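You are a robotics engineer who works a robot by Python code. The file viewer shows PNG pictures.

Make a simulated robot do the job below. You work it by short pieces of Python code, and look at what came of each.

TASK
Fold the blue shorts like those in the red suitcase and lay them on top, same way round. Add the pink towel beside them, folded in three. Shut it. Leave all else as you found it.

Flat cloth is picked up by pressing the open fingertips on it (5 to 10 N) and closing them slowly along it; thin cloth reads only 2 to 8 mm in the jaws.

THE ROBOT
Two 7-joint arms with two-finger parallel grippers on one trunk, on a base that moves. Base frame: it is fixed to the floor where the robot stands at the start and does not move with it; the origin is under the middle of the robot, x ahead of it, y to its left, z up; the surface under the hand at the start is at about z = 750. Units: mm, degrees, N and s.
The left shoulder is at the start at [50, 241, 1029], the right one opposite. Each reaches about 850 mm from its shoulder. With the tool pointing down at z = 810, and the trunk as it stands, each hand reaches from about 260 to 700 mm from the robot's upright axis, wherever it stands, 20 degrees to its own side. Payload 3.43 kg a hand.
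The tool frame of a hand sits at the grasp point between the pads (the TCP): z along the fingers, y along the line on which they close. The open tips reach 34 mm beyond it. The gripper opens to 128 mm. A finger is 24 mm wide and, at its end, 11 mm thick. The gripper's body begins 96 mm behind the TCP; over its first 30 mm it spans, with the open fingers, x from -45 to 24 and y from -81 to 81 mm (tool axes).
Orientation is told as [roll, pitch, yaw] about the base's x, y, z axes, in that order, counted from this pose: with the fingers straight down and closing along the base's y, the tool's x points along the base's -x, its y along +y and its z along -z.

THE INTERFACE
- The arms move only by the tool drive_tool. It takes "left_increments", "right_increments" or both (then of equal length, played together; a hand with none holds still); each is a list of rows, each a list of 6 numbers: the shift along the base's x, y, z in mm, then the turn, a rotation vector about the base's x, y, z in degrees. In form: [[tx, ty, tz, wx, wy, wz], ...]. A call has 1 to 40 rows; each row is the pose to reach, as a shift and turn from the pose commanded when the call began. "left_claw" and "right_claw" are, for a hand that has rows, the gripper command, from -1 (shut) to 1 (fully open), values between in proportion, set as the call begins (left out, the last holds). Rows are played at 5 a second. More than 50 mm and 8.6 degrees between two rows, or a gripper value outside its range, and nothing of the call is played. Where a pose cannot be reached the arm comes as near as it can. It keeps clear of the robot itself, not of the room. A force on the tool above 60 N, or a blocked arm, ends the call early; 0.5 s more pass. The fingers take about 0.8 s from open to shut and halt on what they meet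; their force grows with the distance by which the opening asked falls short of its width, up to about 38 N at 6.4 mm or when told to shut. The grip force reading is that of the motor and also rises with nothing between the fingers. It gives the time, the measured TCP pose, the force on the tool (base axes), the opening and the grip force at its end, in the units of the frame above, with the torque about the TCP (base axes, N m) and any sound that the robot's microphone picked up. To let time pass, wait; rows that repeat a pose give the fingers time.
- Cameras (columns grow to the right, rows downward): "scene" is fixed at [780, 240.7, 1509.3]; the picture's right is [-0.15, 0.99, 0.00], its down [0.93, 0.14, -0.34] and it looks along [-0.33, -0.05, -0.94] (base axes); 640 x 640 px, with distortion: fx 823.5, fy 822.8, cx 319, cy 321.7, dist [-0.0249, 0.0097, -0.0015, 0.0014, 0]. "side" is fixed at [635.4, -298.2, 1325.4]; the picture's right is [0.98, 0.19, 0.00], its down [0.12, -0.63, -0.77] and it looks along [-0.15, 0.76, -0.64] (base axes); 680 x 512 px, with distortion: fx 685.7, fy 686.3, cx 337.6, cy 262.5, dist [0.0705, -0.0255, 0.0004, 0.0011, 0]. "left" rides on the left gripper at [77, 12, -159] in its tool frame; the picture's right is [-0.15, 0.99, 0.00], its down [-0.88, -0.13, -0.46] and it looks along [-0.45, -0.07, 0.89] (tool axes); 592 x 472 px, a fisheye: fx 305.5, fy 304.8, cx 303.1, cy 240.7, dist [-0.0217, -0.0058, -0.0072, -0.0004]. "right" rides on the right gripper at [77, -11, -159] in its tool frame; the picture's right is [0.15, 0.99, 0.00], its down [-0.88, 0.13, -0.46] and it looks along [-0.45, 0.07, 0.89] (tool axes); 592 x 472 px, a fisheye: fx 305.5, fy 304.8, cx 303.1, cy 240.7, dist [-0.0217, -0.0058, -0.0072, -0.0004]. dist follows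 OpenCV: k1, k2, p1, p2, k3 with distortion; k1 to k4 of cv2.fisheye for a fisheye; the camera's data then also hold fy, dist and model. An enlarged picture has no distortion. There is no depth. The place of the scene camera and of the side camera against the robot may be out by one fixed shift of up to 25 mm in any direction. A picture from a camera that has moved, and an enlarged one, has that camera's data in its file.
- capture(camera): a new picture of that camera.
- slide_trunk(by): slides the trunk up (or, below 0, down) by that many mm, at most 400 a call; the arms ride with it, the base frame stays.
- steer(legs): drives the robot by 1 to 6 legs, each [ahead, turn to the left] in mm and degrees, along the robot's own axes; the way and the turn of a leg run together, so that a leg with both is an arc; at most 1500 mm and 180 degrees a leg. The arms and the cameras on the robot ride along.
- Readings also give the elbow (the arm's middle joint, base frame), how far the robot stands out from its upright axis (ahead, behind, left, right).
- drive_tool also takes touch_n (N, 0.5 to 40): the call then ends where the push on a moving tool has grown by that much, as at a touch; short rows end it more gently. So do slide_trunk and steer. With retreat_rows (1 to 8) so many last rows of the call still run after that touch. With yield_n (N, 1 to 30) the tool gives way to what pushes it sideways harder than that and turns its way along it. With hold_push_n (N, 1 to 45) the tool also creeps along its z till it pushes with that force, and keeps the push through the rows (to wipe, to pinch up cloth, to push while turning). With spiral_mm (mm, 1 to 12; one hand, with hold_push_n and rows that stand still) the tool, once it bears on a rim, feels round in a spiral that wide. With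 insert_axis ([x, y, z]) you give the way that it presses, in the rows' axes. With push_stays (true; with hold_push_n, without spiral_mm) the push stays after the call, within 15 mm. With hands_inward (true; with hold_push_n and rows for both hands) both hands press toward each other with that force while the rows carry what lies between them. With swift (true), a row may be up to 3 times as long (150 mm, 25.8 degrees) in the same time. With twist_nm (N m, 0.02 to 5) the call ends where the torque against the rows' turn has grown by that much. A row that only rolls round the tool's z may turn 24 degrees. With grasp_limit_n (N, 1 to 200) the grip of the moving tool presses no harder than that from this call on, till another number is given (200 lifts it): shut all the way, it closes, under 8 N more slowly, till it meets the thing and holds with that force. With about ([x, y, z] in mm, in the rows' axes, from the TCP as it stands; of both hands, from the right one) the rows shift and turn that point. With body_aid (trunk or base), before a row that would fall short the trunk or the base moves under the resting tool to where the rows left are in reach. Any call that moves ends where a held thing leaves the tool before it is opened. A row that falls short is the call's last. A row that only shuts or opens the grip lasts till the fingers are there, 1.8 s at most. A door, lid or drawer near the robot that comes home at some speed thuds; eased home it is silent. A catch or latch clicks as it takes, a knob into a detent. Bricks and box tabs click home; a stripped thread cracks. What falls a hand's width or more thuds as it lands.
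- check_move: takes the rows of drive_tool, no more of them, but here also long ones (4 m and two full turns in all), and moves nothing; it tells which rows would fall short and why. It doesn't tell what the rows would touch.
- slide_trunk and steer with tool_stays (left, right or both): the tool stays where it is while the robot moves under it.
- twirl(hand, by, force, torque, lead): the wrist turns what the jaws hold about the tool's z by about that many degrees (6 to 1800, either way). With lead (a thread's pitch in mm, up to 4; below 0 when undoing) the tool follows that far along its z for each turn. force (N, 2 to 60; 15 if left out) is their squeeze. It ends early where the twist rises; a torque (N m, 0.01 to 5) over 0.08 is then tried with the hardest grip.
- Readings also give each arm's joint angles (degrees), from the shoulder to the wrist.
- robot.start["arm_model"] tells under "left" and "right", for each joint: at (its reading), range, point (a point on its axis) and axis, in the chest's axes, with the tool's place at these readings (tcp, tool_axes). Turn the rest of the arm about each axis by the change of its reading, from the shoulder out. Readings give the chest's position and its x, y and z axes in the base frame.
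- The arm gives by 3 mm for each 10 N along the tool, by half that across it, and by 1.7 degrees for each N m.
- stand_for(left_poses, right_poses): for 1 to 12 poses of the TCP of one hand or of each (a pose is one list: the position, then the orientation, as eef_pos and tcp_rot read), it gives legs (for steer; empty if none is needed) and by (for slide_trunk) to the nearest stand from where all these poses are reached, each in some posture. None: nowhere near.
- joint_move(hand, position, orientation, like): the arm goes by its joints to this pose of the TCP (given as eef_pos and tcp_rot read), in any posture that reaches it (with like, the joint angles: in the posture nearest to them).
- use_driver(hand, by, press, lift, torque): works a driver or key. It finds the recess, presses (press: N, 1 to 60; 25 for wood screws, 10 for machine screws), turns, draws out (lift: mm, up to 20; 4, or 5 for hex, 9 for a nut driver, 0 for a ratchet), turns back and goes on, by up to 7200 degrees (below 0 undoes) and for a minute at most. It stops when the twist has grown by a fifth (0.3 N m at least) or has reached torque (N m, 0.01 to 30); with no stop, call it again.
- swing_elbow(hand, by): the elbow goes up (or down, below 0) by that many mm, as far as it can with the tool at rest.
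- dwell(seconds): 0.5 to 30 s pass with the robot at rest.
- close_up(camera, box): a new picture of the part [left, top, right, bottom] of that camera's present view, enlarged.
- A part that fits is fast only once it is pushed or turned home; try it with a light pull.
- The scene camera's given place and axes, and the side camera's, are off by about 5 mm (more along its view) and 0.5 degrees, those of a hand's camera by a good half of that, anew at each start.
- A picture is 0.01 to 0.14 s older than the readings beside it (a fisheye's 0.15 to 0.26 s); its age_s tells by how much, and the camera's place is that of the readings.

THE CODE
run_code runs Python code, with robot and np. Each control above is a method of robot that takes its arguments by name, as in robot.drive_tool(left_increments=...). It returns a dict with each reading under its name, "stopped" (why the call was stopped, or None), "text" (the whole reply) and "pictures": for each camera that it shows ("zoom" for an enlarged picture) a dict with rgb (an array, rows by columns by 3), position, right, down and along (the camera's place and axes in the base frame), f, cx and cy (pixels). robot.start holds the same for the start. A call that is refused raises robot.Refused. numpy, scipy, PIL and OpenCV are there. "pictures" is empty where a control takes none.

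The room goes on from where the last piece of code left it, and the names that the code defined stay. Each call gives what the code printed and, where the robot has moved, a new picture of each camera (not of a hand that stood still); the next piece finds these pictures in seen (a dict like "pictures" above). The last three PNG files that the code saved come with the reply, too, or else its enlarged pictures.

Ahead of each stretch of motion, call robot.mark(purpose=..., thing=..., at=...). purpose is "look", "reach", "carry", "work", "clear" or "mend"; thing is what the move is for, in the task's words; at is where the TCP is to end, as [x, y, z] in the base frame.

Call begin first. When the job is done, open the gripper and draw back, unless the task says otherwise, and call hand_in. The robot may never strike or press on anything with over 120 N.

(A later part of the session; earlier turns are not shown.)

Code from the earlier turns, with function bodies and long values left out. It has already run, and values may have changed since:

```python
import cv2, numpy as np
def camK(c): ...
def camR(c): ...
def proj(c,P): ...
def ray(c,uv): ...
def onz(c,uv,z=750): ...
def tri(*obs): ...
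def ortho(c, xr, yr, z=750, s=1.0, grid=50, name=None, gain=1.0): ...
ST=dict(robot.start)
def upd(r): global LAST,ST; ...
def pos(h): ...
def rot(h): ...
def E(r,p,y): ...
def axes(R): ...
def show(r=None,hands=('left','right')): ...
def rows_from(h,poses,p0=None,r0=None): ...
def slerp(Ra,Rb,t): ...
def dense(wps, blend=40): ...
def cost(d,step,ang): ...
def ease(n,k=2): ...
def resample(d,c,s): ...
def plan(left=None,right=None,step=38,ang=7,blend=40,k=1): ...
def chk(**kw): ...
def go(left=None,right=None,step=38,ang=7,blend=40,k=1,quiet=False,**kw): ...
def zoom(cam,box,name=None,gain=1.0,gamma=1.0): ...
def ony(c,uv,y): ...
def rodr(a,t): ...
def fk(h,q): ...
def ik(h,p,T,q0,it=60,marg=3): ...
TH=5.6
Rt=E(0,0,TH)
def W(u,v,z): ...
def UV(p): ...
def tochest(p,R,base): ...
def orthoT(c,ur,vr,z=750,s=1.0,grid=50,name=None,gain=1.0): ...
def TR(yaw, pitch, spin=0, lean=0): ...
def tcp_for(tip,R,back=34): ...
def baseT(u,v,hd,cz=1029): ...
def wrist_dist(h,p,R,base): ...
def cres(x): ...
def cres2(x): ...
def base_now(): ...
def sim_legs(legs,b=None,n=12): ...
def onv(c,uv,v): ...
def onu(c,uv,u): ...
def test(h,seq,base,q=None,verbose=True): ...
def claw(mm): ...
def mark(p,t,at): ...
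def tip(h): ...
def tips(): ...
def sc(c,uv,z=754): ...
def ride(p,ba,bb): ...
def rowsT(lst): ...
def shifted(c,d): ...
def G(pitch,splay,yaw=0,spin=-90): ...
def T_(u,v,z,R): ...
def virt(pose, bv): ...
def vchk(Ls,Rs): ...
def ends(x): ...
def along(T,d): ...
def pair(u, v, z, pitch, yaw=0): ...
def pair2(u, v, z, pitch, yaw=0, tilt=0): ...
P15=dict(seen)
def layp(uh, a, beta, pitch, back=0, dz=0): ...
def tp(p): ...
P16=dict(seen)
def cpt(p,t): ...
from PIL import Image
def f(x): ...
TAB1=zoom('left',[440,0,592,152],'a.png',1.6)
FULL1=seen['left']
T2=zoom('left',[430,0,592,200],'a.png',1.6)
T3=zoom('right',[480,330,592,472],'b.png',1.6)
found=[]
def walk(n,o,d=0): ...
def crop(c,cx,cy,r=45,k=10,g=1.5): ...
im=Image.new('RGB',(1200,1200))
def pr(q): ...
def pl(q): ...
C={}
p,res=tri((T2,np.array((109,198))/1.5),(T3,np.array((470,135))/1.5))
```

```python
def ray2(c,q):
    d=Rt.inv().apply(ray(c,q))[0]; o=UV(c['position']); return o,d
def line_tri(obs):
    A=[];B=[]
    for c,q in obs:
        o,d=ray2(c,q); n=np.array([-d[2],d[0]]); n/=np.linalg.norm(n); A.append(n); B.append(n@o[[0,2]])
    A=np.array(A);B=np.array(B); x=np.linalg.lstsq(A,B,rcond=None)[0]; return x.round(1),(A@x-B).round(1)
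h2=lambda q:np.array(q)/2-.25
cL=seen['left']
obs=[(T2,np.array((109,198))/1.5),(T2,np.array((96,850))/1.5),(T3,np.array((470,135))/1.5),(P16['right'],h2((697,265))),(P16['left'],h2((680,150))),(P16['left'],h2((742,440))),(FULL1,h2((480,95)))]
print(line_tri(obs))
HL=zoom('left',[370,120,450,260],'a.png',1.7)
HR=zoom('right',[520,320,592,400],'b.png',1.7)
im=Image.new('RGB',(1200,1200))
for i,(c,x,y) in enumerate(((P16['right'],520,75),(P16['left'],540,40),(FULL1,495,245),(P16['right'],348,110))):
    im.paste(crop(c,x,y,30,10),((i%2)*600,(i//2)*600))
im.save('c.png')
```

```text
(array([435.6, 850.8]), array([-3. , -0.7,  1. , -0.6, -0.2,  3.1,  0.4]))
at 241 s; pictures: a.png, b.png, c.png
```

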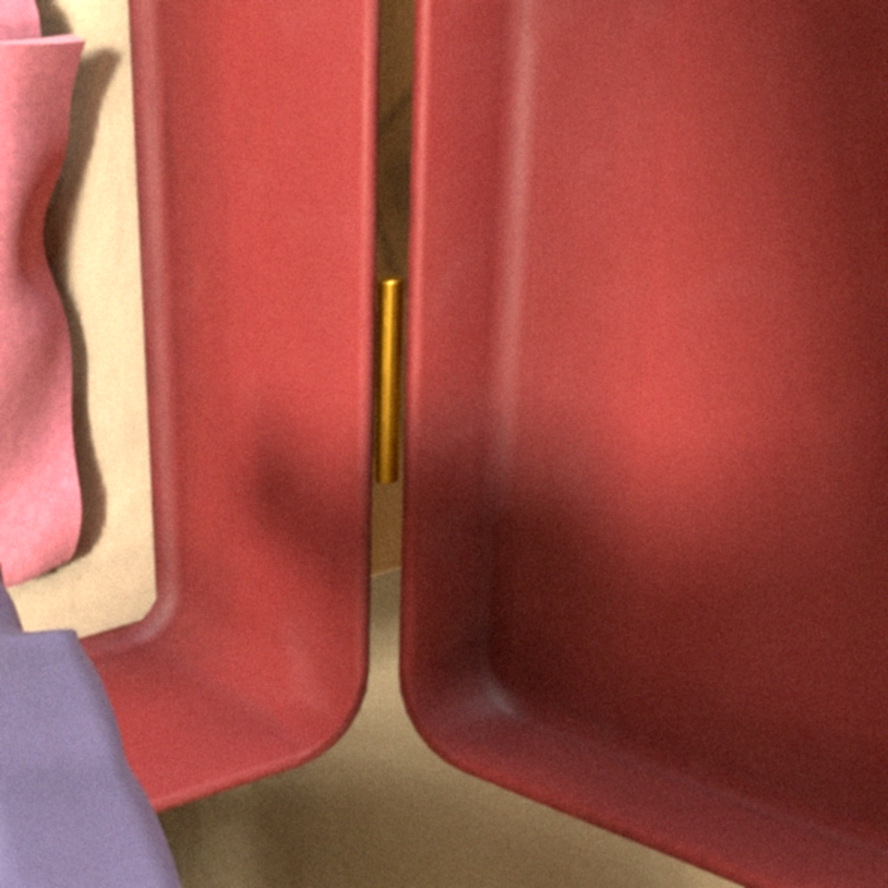

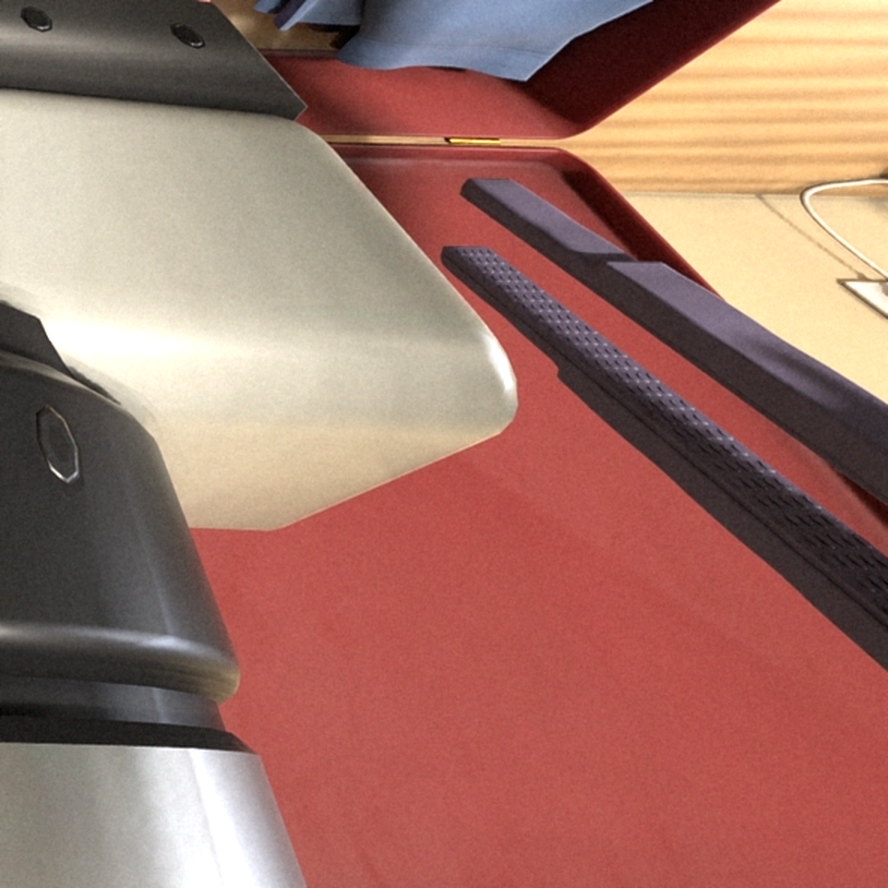

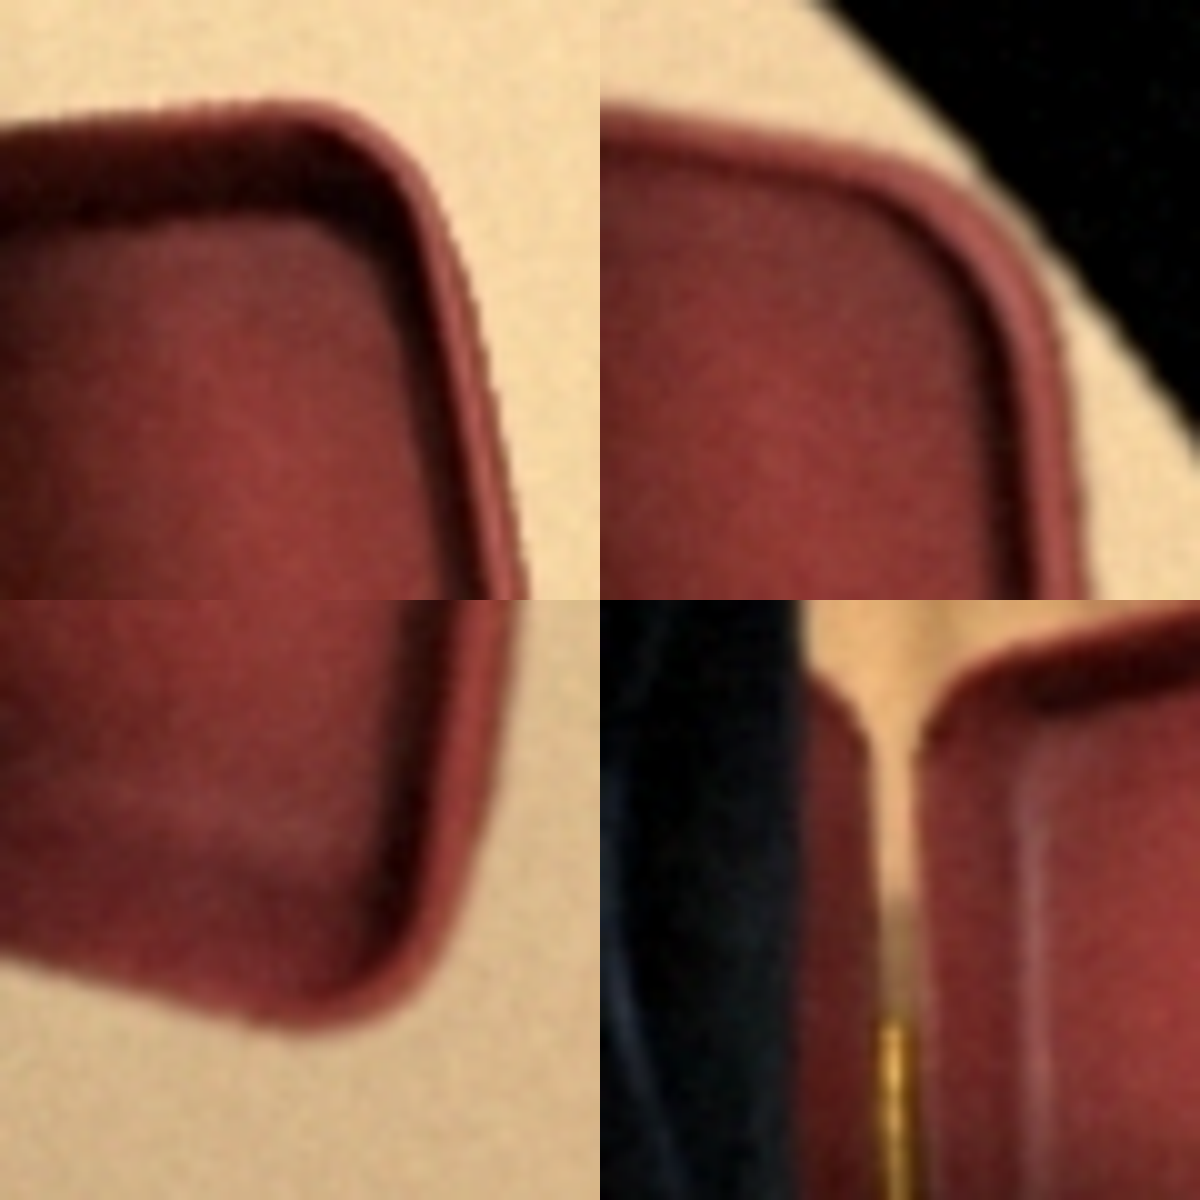

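```python
HG=np.array([435.,851.]); VT=-385.3
TB=np.array([525.,1210.3]); tdir=np.array([4.5,20.7]); tdir/=np.linalg.norm(tdir)
P0=TB+tdir*16.5+np.array([1.,0])
RP=np.linalg.norm(P0-HG); A0=np.degrees(np.arctan2(P0[1]-HG[1],-(P0[0]-HG[0]))); print(P0,RP,A0)
def LP(a,pitch,spin=180,d=8,r=None,yaw=-1.2):
    r=RP if r is None else r
    R=E(0,0,TH+yaw)*E(0,-pitch,0)*E(0,0,spin)
    du=-r*np.cos(np.radians(a))
    p=W(HG[0]+du,VT+(du-(P0[0]-HG[0]))*np.tan(np.radians(yaw)),HG[1]+r*np.sin(np.radians(a)))
    return (p-axes(R)[:,2]*(34-d),R)
for spin in (-179.9,0):
    print('spin',spin)
    s1=[T_(330,-450,1160,G(42,0,0,(-90+spin)/2)),along(LP(A0,64,spin),-50),LP(A0,64,spin),LP(90,54,spin),LP(75,44,spin),LP(60,38,spin),LP(45,45,spin)]
    o=test('left',s1,base_now())
    bb=(*sim_legs([[-200,0]])[-1],1084)
    o=test('left',[LP(45,45,spin),LP(30,57,spin),LP(15,68,spin),LP(2,78,spin)],bb,o[-1][0])
```

```text
[ 529.5 1226.4] 387.13556882740994 104.12946114895766
spin -179.9
left [ 307. -450. 1185.] err 0.1 [130.  27. -99.  76.  87. -84. -78.] elbow [  -6. -212. 1263.] wristC [461. 150. 278.]
left [ 461. -384. 1260.] err 0.1 [ 124.   23. -102.   48.   76.  -58. -142.] elbow [  14. -235. 1244.] wristC [549. 234. 280.]
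left [ 506. -385. 1238.] err 0.2 [ 118.   13. -100.   27.   80.  -53. -154.] elbow [  34. -288. 1222.] wristC [594. 240. 258.]
left [ 414. -383. 1253.] err 0.2 [ 127.   24. -100.   52.   82.  -71. -144.] elbow [   3. -225. 1256.] wristC [523. 231. 309.]
left [ 317. -381. 1244.] err 0.0 [ 134.   32.  -98.   70.   89.  -86. -136.] elbow [ -25. -182. 1270.] wristC [454. 222. 331.]
left [ 225. -379. 1207.] err 0.0 [ 138.   41.  -97.   91.   95.  -93. -124.] elbow [ -50. -137. 1264.] wristC [382. 213. 310.]
left [ 143. -377. 1143.] err 0.2 [ 141.   53.  -97.  123.   90.  -91. -104.] elbow [ -79.  -87. 1240.] wristC [279. 200. 227.]
left [ 143. -377. 1143.] err 0.1 [ 126.   35. -102.   82.   81.  -76. -125.] elbow [-201. -143. 1236.] wristC [478. 199. 226.]
left [  78. -376. 1059.] err 0.1 [ 124.   46. -110.  117.   56.  -73.  -95.] elbow [-219.  -89. 1205.] wristC [383. 187. 103.]
left [  37. -375.  961.] err 0.0 [ 111.   47. -121.  133.   21.  -82.  -71.] elbow [-198.  -89. 1154.] wristC [322. 179. -35.]
left [  23. -375.  870.] err 0.3 [  93.   40. -131.  128.   -9.  -94.  -57.] elbow [-168. -121. 1083.] wristC [ 296.  176. -165.]
spin 0
left [ 307. -450. 1185.] err 0.0 [ 131.   26. -101.   76.   88.  -83.   12.] elbow [  -8. -212. 1266.] wristC [461. 150. 278.]
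left [ 461. -384. 1260.] err 0.1 [ 123.   23. -100.   48.   75.  -59.   38.] elbow [  16. -234. 1241.] wristC [549. 234. 280.]
left [ 506. -385. 1238.] err 0.2 [117.  13. -98.  28.  78. -53.  26.] elbow [  35. -288. 1220.] wristC [594. 240. 258.]
left [ 414. -383. 1253.] err 0.2 [126.  24. -98.  52.  81. -72.  36.] elbow [   5. -225. 1253.] wristC [523. 231. 309.]
left [ 317. -381. 1244.] err 0.0 [133.  32. -96.  70.  87. -87.  44.] elbow [ -22. -182. 1267.] wristC [454. 222. 331.]
left [ 225. -379. 1207.] err 0.0 [136.  41. -94.  91.  93. -94.  56.] elbow [ -46. -137. 1260.] wristC [382. 213. 310.]
left [ 143. -377. 1143.] err 0.2 [139.  53. -94. 123.  90. -93.  76.] elbow [ -74.  -87. 1235.] wristC [279. 200. 227.]
left [ 143. -377. 1143.] err 0.1 [ 124.   35. -100.   82.   80.  -77.   55.] elbow [-198. -142. 1230.] wristC [478. 199. 226.]
left [  78. -376. 1059.] err 0.0 [ 122.   47. -107.  117.   55.  -74.   84.] elbow [-217.  -87. 1198.] wristC [383. 187. 103.]
left [  37. -375.  961.] err 0.0 [ 109.   47. -118.  133.   21.  -83.  107.] elbow [-198.  -86. 1147.] wristC [322. 179. -35.]
left [  23. -375.  870.] err 0.0 [  91.   41. -129.  128.   -9.  -94.  122.] elbow [-171. -116. 1076.] wristC [ 296.  176. -165.]
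at 241 s; pictures: none, as the robot has not moved
```

```python
SP=-179.9
Ls=[T_(320,-455,1160,G(42,0,0,-135)),along(LP(A0,65,SP),-42)]
p=plan(Ls,None,34,8,50,2); print(len(p['left_increments']),robot.check_move(**p)['text'])
mark('reach','suitcase lid',Ls[-1][0])
go(left=Ls,step=34,ang=8,blend=50,k=2,left_claw=claw(86)); tips()
TAB2=zoom('left',[200,80,410,260],'a.png',1.4)
```

```text
15 every row is in reach
t 244.4 stopped: None
left p [884.9, -336.7, 1255.1] r [0.2, 65.2, -175.4] F [3.3, -3.3, 1.4] open 86.4 g 0.0 elb [421.0, -232.0, 1241.0]
left tipUV [ 498.5 -384.8 1240.8]
right tipUV [  24.2 -851.9  929.9]
at 244 s; pictures: scene, left, side, a.png
```

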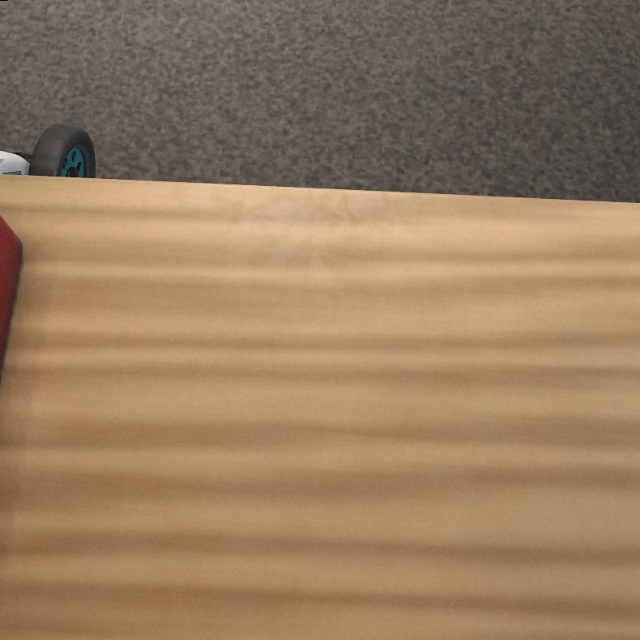

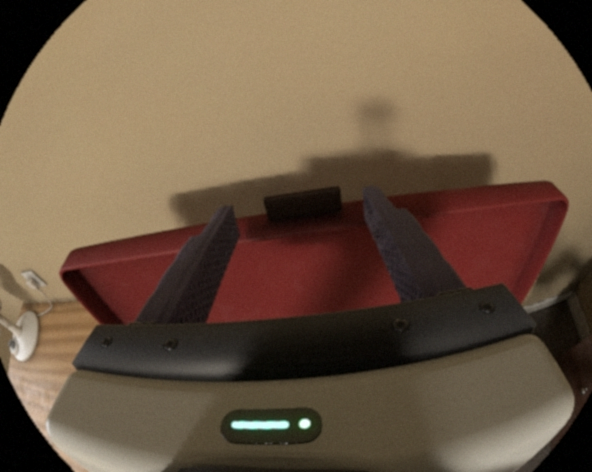

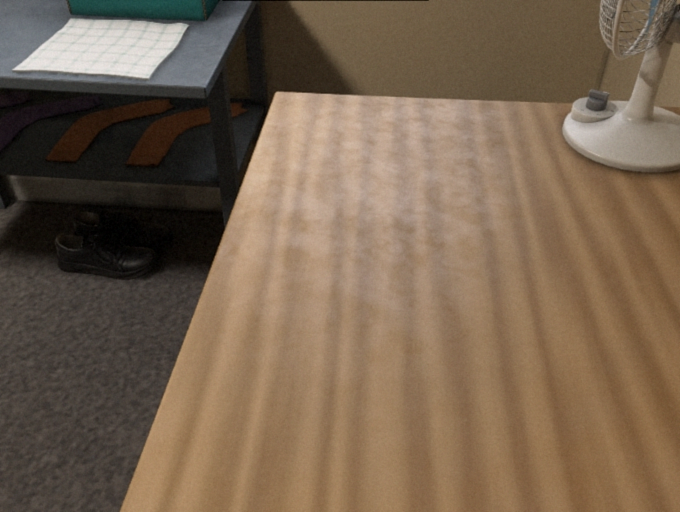

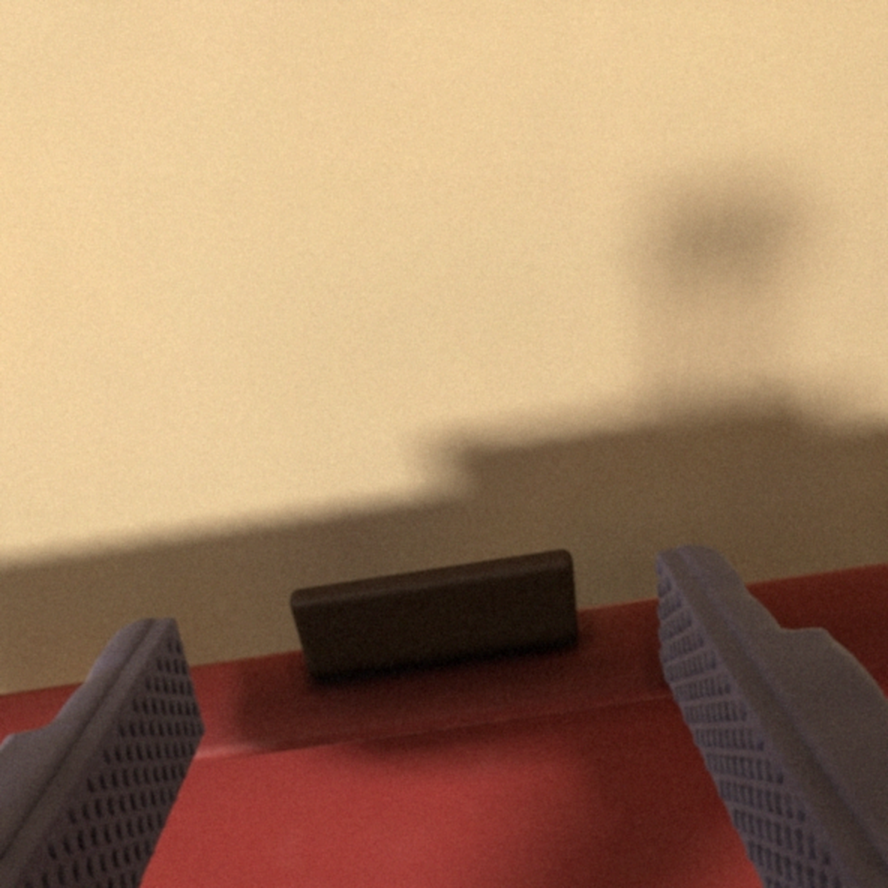

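```python
TAB3=zoom('left',[255,165,355,250],'a.png',2.6,0.8)
for n,a,r_,l_,t in (('top-left',(587,87),(413,764),(1008,781),(290,599)),('top-right',(487,432),(382,1018),(956,972),(573,556))):
    p,res=tri((TAB1,np.array(a)/1.5),(P16['right'],pr(r_)),(P16['left'],pl(l_)),(TAB2,np.array(t)/1.5)); print(n,UV(p).round(1),res.round(1))
    p,res=tri((TAB1,np.array(a)/1.5),(TAB2,np.array(t)/1.5)); print(n,UV(p).round(1),res.round(1))
print('base',onv(TAB2,np.array((312,678))/1.5,-355.3).round(1),onv(TAB2,np.array((579,641))/1.5,-415).round(1))
print(UV(TAB2['position']))
```

```text
top-left [ 528.7 -355.5 1231.1] [1.  1.6 1.  0.8]
top-left [ 529.  -354.7 1231.5] [0.3 0.3]
top-right [ 528.1 -415.4 1230.9] [1.6 1.4 1.  0.9]
top-right [ 527.7 -414.8 1232.2] [0.6 0.6]
base [[ 523.7 -355.3 1212.1]] [[ 521.8 -415.  1212.9]]
[ 356.4 -393.6 1391.5]
at 244 s; pictures: a.png
```

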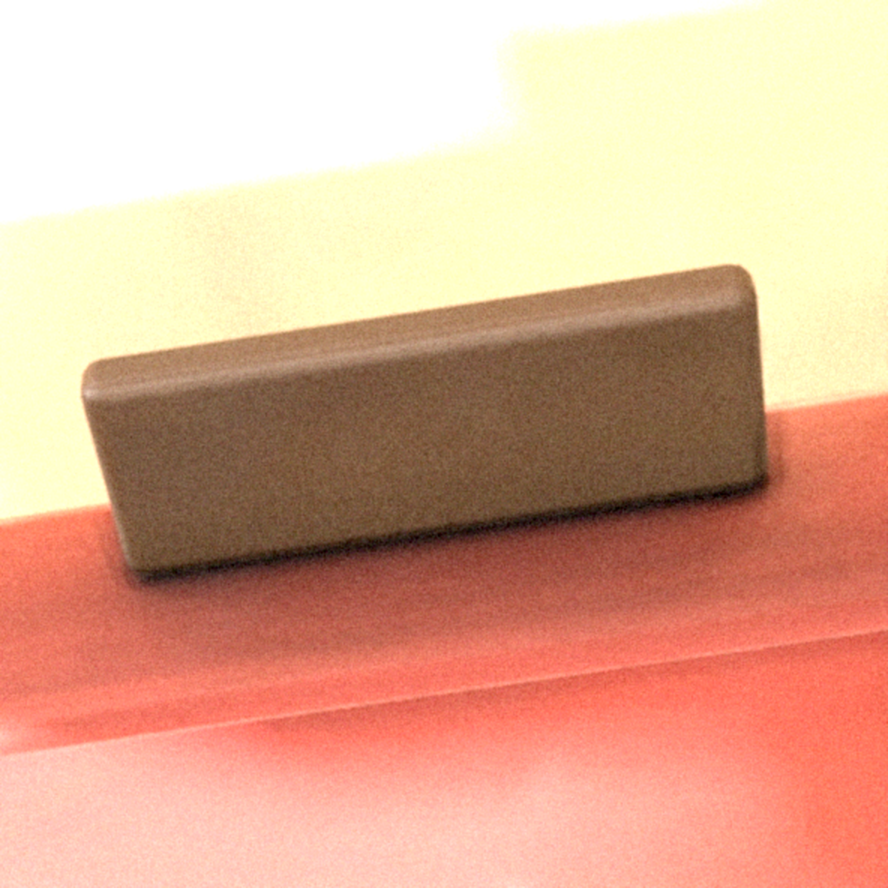

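```python
def onpl(c,q,p0,n):
    o,d=ray2(c,np.array(q)/1.5); t=((p0-o[[0,2]])@n)/(d[[0,2]]@n); return o+d*t
for ang in (10,13):
    n=np.array([np.sin(np.radians(ang)),np.cos(np.radians(ang))]); t_=np.array([n[1],-n[0]])
    B=np.array([523,1211.]); 
    for nm,q,h in (('base',(440,535),0),('rim outer',(450,662),0),('back edge',(800,410),-2),('top front',(420,350),20.5),('top back',(420,312),20.5)):
        p=onpl(TAB3,q,B+n*h,n); print(ang,nm,p.round(1),'t',((p[[0,2]]-B)@t_).round(1),'rel hinge r,t',((p[[0,2]]-HG)@n).round(1),((p[[0,2]]-HG)@t_).round(1))
# pivot model: tab section t in[0,6], rho in [0,20.5]; pad rectangle; no tangential slip at the contact's centroid
tt,rr=np.meshgrid(np.linspace(0.5,5.5,6),np.linspace(0.5,20,40)); PTS=np.c_[tt.ravel(),rr.ravel()]
def simp(al,rho,t0,d=8):
    t=t0; out=[]
    for i,a in enumerate(al):
        h=np.array([-np.sin(np.radians(a)),np.cos(np.radians(a))]); l=np.array([h[1],-h[0]]); P=np.array([t,rho[i]])
        dep=(PTS-P)@h+d; lat=(PTS-P)@l; m=(dep>0.5)&(np.abs(lat)<11)
        c=PTS[m].mean(0); clear=rho[i]-d*h[1]-12*abs(h[0])
        out.append((a,t,m.mean()*20.5,((c-P)@h+d),((c-P)@l),clear))
        if i+1<len(al): t+=(P[1]-c[1])*np.radians(a-al[i+1])
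    return np.array(out)
np.set_printoptions(suppress=True)
al=np.linspace(78,-10,45)
for t0 in (0,2,4): print(t0,'alpha,t,contact len,depth,lat,clear\n',simp(al,np.interp(al,[-10,10,30,78],[13.5,13.5,16,16.5]),t0)[::6].round(1))
```

```text
10 base [ 523.5 -384.2 1210.9] t 0.5 rel hinge r,t 369.8 24.7
10 rim outer [ 505.3 -383.9 1214.1] t -18.0 rel hinge r,t 369.8 6.2
10 back edge [ 536.8 -420.1 1206.5] t 14.3 rel hinge r,t 367.8 38.5
10 top front [ 527.1 -385.3 1231.1] t 0.6 rel hinge r,t 390.3 24.7
10 top back [ 533.2 -385.7 1230. ] t 6.7 rel hinge r,t 390.3 30.9
13 base [ 523.5 -384.2 1210.9] t 0.6 rel hinge r,t 370.6 5.3
13 rim outer [ 504.3 -384.  1215.3] t -19.2 rel hinge r,t 370.6 -14.4
13 back edge [ 537.7 -420.3 1205.5] t 15.6 rel hinge r,t 368.6 20.3
13 top front [ 527.2 -385.3 1231.1] t -0.5 rel hinge r,t 391.1 4.3
13 top back [ 533.6 -385.6 1229.6] t 6.2 rel hinge r,t 391.1 11.0
0 alpha,t,contact len,depth,lat,clear
 [[78.   0.  15.6  4.3 -3.2  3.1]
 [66.   0.8 15.5  4.6 -2.6  2.2]
 [54.   1.6 14.9  5.  -2.1  1.8]
 [42.   2.2 13.9  5.6 -1.4  2.2]
 [30.   2.8 13.1  6.1 -1.   3.1]
 [18.   3.1 14.   7.  -0.5  3.2]
 [ 6.   3.3 14.7  7.6 -0.3  4.3]
 [-6.   3.4 14.6  7.6 -0.3  4.3]]
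2 alpha,t,contact len,depth,lat,clear
 [[78.   2.  15.5  6.2 -3.5  3.1]
 [66.   2.8 16.3  6.1 -3.6  2.2]
 [54.   3.7 16.1  6.3 -3.6  1.8]
 [42.   4.5 15.6  6.4 -3.6  2.2]
 [30.   5.2 14.5  6.7 -3.4  3.1]
 [18.   5.6 14.9  7.4 -3.   3.2]
 [ 6.   5.9 14.9  7.8 -2.9  4.3]
 [-6.   5.9 14.3  7.5 -2.9  4.3]]
4 alpha,t,contact len,depth,lat,clear
 [[78.   4.  15.2  8.2 -3.8  3.1]
 [66.   4.8 15.5  8.  -4.1  2.2]
 [54.   5.6 16.1  7.7 -4.6  1.8]
 [42.   6.4 16.   7.5 -4.9  2.2]
 [30.   7.1 15.4  7.2 -5.2  3.1]
 [18.   7.7 15.5  7.7 -5.1  3.2]
 [ 6.   7.9 15.2  7.9 -5.   4.3]
 [-6.   8.  14.1  7.4 -4.9  4.3]]
at 244 s; pictures: none, as the robot has not moved
```

```python
THs=[0,20,45,58,73,88,101]; ALs=[-12,-6,0,6,27,52,76]; RHs=[13.5,13.5,13.5,14.2,16,16.4,16.6]; TTs=[6.4,6.4,6.4,6.3,5.8,4.2,2.5]
DR=0.; 
def LID(th,dr=0,yaw=-1.0,d=8):
    al=np.interp(th,THs,ALs); rho=np.interp(th,THs,RHs)+dr; t=np.interp(th,THs,TTs)
    c,s=np.cos(np.radians(th)),np.sin(np.radians(th))
    P=HG+(370.3+rho)*np.array([-c,s])+(18.7+t)*np.array([s,c])
    R=E(0,0,TH+yaw)*E(0,-(al+90-th),0)*E(0,0,SP)
    p=W(P[0],VT+(P[0]-529)*np.tan(np.radians(yaw)),P[1])
    return (p-axes(R)[:,2]*(34-d),R)
g=LID(100.9); print(UV(g[0]+axes(g[1])[:,2]*26).round(1))
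print(vchk([g]+[LID(t) for t in range(97,44,-4)],None))
mark('reach','suitcase lid',g[0])
go(left=[g],step=14,k=1,left_claw=claw(78)); tips()
TAB4=zoom('left',[230,140,380,270],'a.png',2.2,0.8)
```

```text
[ 529.  -385.3 1226.9]
every row is in reach
t 246.4 stopped: None
left p [922.5, -335.1, 1238.5] r [0.1, 65.1, -174.9] F [2.3, -3.5, 5.1] open 78.3 g 0.0 elb [443.0, -276.0, 1222.0]
left tipUV [ 536.1 -386.6 1224.2]
right tipUV [  24.1 -852.   929.9]
at 246 s; pictures: scene, left, side, a.png
```

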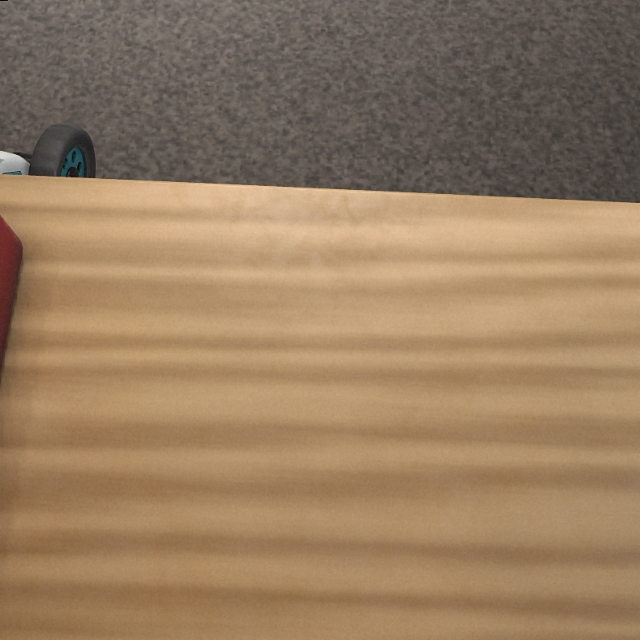

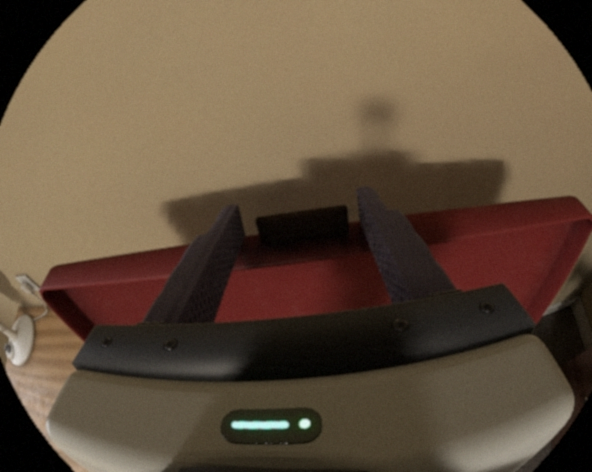

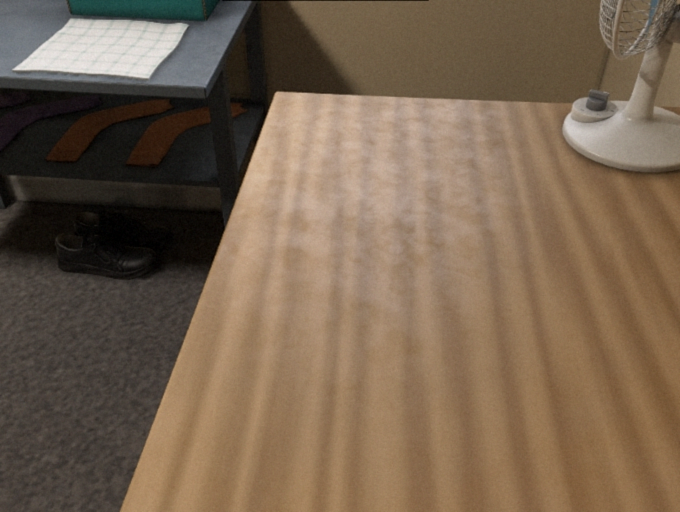

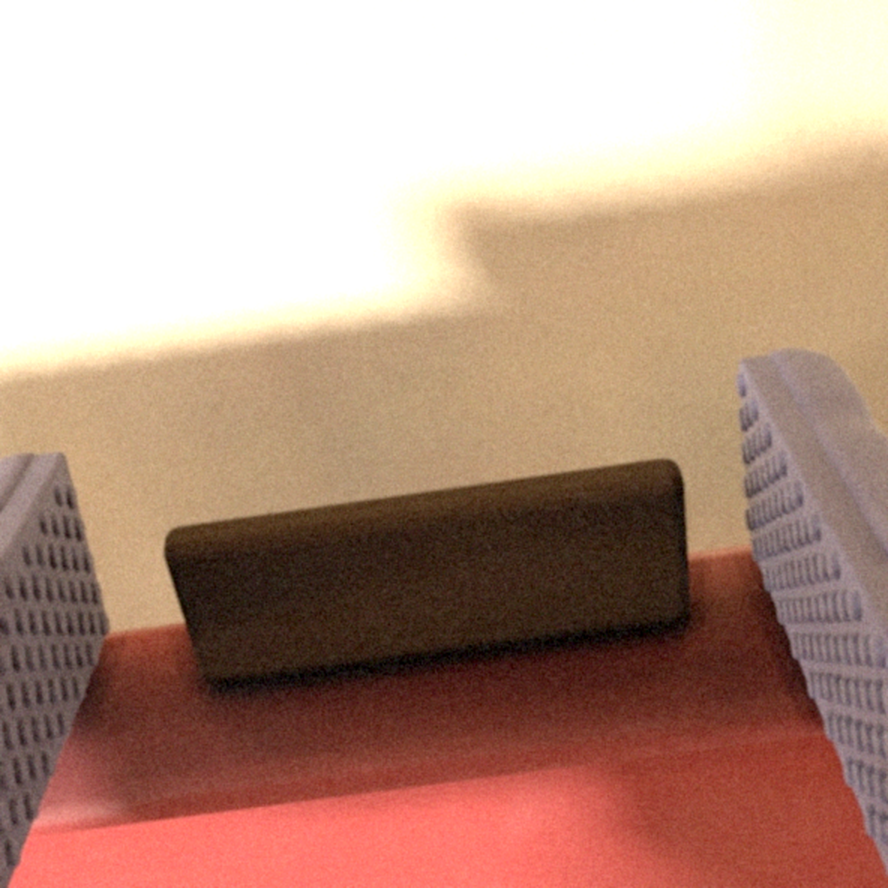

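```python
p,res=tri((TAB1,np.array((587,87))/1.5),(TAB2,np.array((290,599))/1.5),(TAB4,np.array((165,545))/1.5)); print(UV(p).round(1),res.round(1))
p,res=tri((TAB1,np.array((487,432))/1.5),(TAB2,np.array((573,556))/1.5),(TAB4,np.array((683,477))/1.5)); print(UV(p).round(1),res.round(1))
A=axes(rot('left')); T0=pos('left')
for sy in (1,-1):
    for sx in (12,-12):
        q=T0+A@np.array([sx,sy*39.1,34]); print(sx,sy,UV(q).round(1),(proj(TAB4,q)*1.5).round())
print(LAST['text'])
```

```text
[ 529.6 -355.  1231.4] [0.7 0.2 0.9]
[ 527.6 -415.3 1232.4] [1.1 0.2 1. ]
12 1 [ 540.7 -425.7 1235.1] [[745. 371.]]
-12 1 [ 530.6 -425.6 1213.3] [[757. 557.]]
12 -1 [ 541.5 -347.5 1235. ] [[ 93. 464.]]
-12 -1 [ 531.4 -347.4 1213.3] [[138. 641.]]
time_s: 246.4
left_eef_pos: [922.5, -335.1, 1238.5]
left_tcp_rot: [0.1, 65.1, -174.9]
left_ft_force: [2.3, -3.5, 5.1]
left_torque: [0.11, 0.59, 0.34]
left_opening: 78.3
left_finger_force: 0.0
left_joint angles: [117.8, 14.5, -99.9, 30.8, 77.6, -52.5, -150.3]
left_elbow: [443.0, -276.0, 1222.0]
right_eef_pos: [486.8, -845.5, 963.8]
right_tcp_rot: [0.0, -3.9, -2.0]
right_ft_force: [-1.3, 0.0, 0.4]
right_torque: [0.08, -0.07, 0.12]
right_opening: 87.9
right_finger_force: 0.1
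right_joint angles: [102.5, 61.4, -81.7, 117.7, -78.8, 102.0, -123.1]
right_elbow: [291.0, -1073.0, 1122.0]
left joints allow a turn about the tool's z of: [20.0, -320.0]
trunk travel left (down, up): [-255.0, 146.0]
robot x, y, heading: [103.5, -559.3, -2.7]
stands out: [850.0, 280.0, 360.0, 570.0]
chest position: [106.1, -559.1, 1082.9]
chest axes: [[0.9987, -0.0518, 0.0], [0.0518, 0.9987, 0.0001], [0.0, -0.0001, 1.0]]
at 246 s; pictures: none, as the robot has not moved
```

```python
r=upd(robot.drive_tool(left_increments=[[0]*6],left_claw=-1,grasp_limit_n=28)); show(r,['left'])
if 54<ST['left_opening']<63:
    Ls=[LID(t) for t in np.arange(98,72.9,-2.5)]
    mark('work','suitcase lid',Ls[-1][0])
    r=go(left=Ls,step=20,ang=4,blend=3,k=2); tips(); print(ST['left_torque'])
    TAB5=zoom('left',[230,140,380,270],'a.png',2.2,0.8)
```

```text
t 248.2 stopped: None
left p [922.6, -335.4, 1238.5] r [0.2, 65.1, -174.9] F [2.9, -5.2, 4.5] open 59.7 g 22.9 elb [443.0, -276.0, 1222.0]
t 251.0 stopped: None
left p [747.3, -351.6, 1242.9] r [-0.4, 43.9, -176.0] F [7.6, -9.1, -2.0] open 60.0 g 24.0 elb [381.0, -193.0, 1271.0]
left tipUV [ 352.8 -386.  1218.4]
right tipUV [  24.7 -852.8  929.3]
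[0.24, 0.21, -0.16]
at 251 s; pictures: scene, left, side, a.png
```

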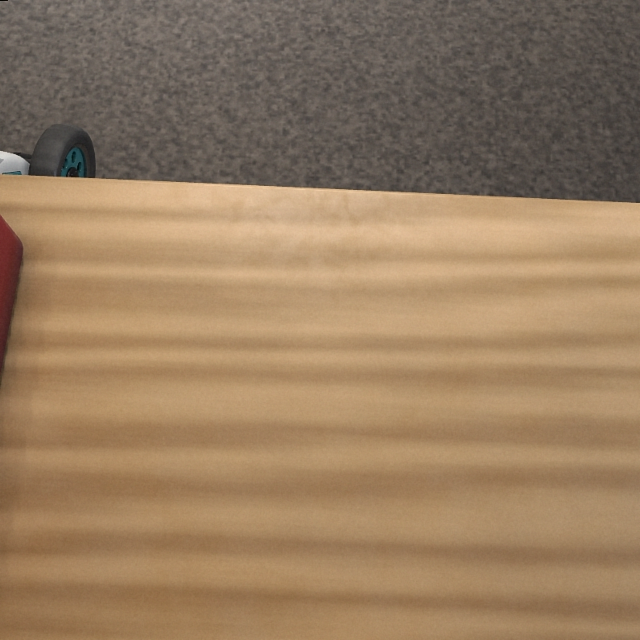

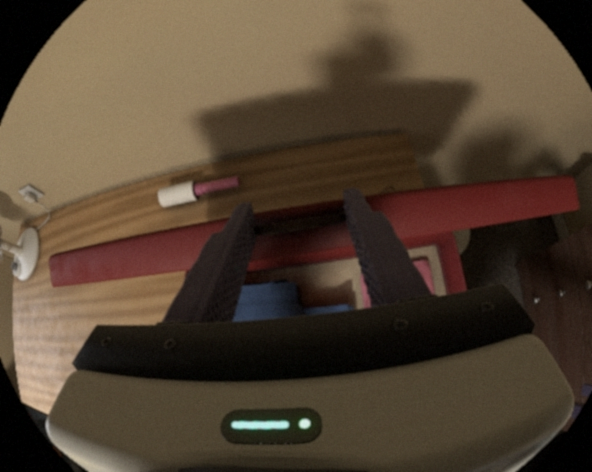

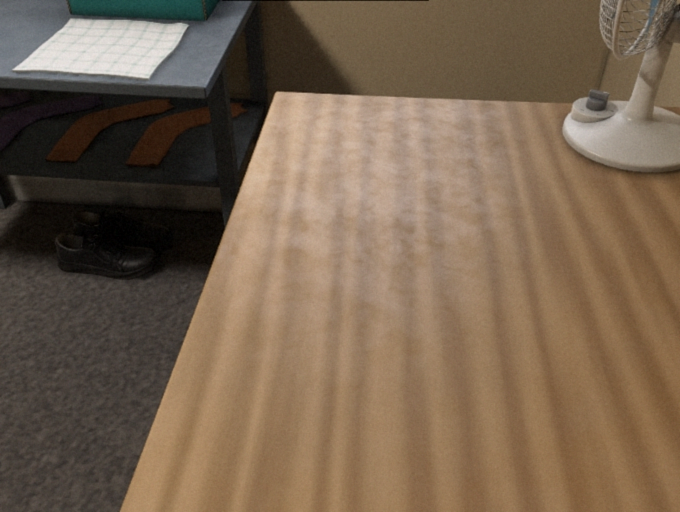

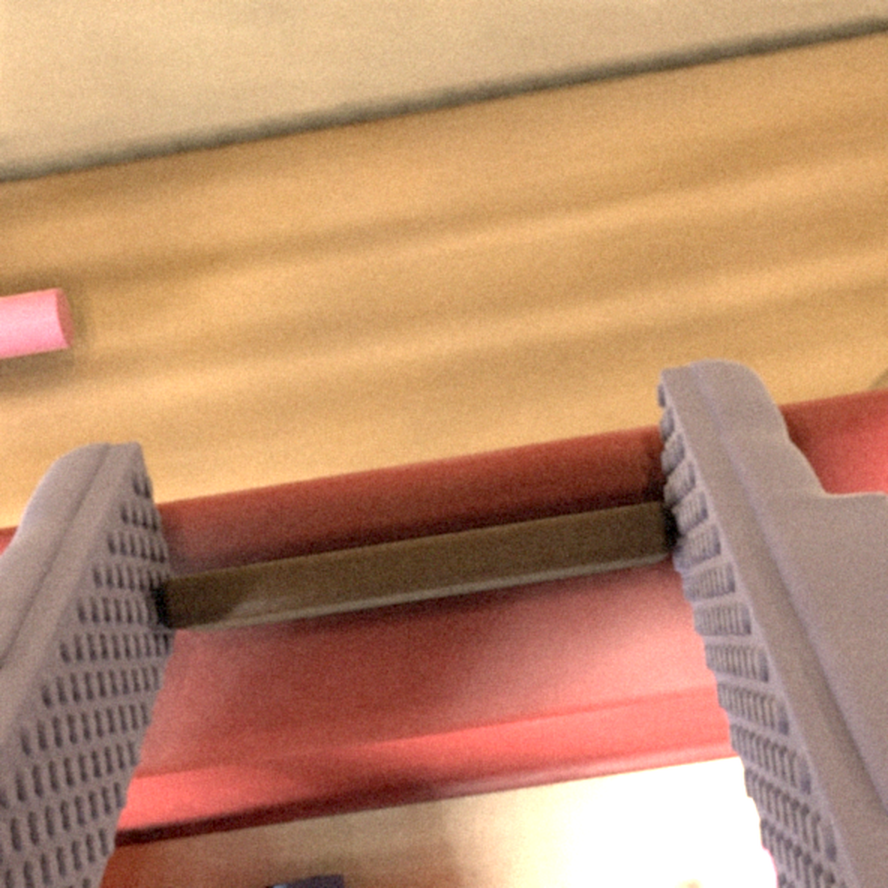

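```python
CMD=LID(73)[0]+(g[0]-np.array([922.6,-335.4,1238.5])); print('cmd-meas',Rt.inv().apply(CMD-pos('left')).round(1))
CMDR=LID(73)[1]
def lidrows(ths,dr,v0,v1):
    rows=[]
    for i,t in enumerate(ths):
        p,R=LID(t,dr,0.0); q=UV(p); q[1]=v0+(v1-v0)*min(1,(i+1)/3); p=W(*q)
        rows.append([*map(float,p-CMD),*map(float,np.degrees((R*CMDR.inv()).as_rotvec()))])
    return rows,p,R
ths=73-28*ease(10,2)[0]
rows,pe,Re=lidrows(ths,-0.5,UV(CMD)[1],-385.5)
print(np.round(rows,1)); print(robot.check_move(left_increments=rows)['text'])
mark('work','suitcase lid',pe)
r=upd(robot.drive_tool(left_increments=rows)); CMD,CMDR=pe,Re; show(r,['left']); tips(); print(ST['left_torque'],'cmd-meas',Rt.inv().apply(CMD-pos('left')).round(1))
TAB5=zoom('left',[230,140,380,270],'a.png',2.2,0.8)
```

```text
cmd-meas [-1.7  5.5  2.8]
[[  -7.2   -2.5   -1.8   -0.     0.5    1. ]
 [ -21.6   -5.7   -6.    -0.1    1.4    1. ]
 [ -43.    -9.6  -13.4   -0.2    2.8    1. ]
 [ -63.9  -11.7  -22.2   -0.4    4.2    1. ]
 [ -84.2  -13.7  -32.2   -0.5    5.6    1. ]
 [-104.8  -15.7  -44.1   -0.4    4.6    1. ]
 [-125.1  -17.7  -57.4   -0.2    2.8    1. ]
 [-144.5  -19.6  -71.9   -0.1    0.9    1. ]
 [-156.9  -20.8  -82.2    0.    -0.4    1. ]
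 [-162.9  -21.4  -87.5    0.1   -1.     1. ]]
every row is in reach
t 253.4 stopped: None
left p [584.4, -367.5, 1156.2] r [0.3, 45.0, -174.0] F [10.1, -4.7, -4.6] open 60.0 g 23.4 elb [321.0, -108.0, 1251.0]
left tipUV [ 189.6 -385.5 1132.2]
right tipUV [  25.1 -852.   929.5]
[0.57, 0.23, 0.42] cmd-meas [-2.2 -0.   2. ]
at 253 s; pictures: scene, left, side, a.png
```

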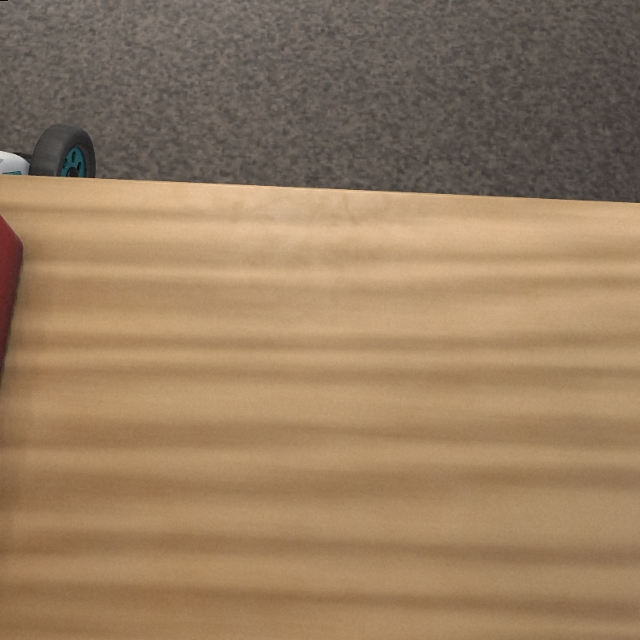

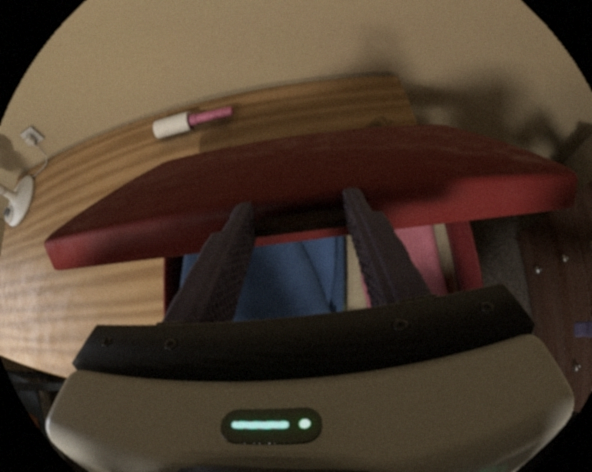

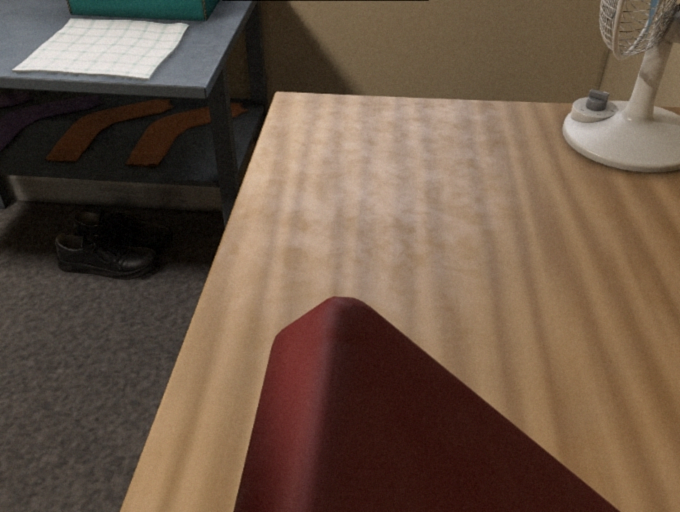

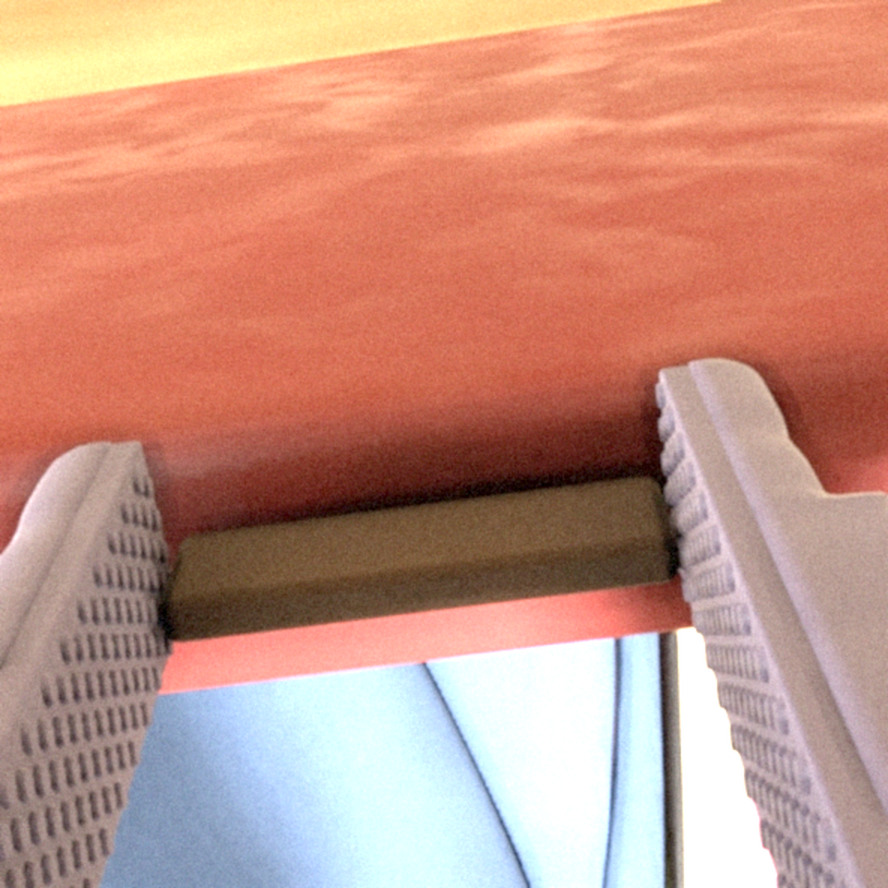

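```python
rows,pe,Re=lidrows([43.5,42,41],-3.5,-385.5,-385.5)
mark('work','suitcase lid',pe)
r=upd(robot.drive_tool(left_increments=rows)); CMD,CMDR=pe,Re; show(r,['left']); print('cmd-meas',Rt.inv().apply(CMD-pos('left')).round(1))
M0=pos('left').copy()
r=upd(robot.steer(legs=[[-195,0]],tool_stays='left')); show(r); tips(); b=base_now(); print(UV([*b[:2],0]),b[2]-TH, 'moved',Rt.inv().apply(pos('left')-M0).round(1))
TAB5=zoom('left',[230,140,380,270],'a.png',2.2,0.8)
```

```text
t 254.4 stopped: None
left p [564.8, -369.4, 1137.7] r [0.4, 48.3, -173.9] F [5.7, 0.3, -0.5] open 60.0 g 23.8 elb [316.0, -100.0, 1245.0]
cmd-meas [-0.8 -0.  -0.9]
t 258.8 stopped: None
left p [565.5, -369.2, 1138.4] r [0.4, 48.1, -173.9] F [3.6, 1.1, 2.3] open 60.0 g 23.5 elb [200.0, -162.0, 1238.0]
right p [292.2, -835.3, 964.1] r [-0.1, -4.0, -2.2] F [-1.6, -0.4, 0.2] open 87.9 g 0.1 elb [96.0, -1063.0, 1122.0]
left tipUV [ 171.9 -385.4 1115.7]
right tipUV [-168.5 -822.9  930.2]
[-521.1 -499.5    0. ] -8.69560439936645 moved [0.7 0.1 0.7]
at 259 s; pictures: scene, right, left, side, a.png
```

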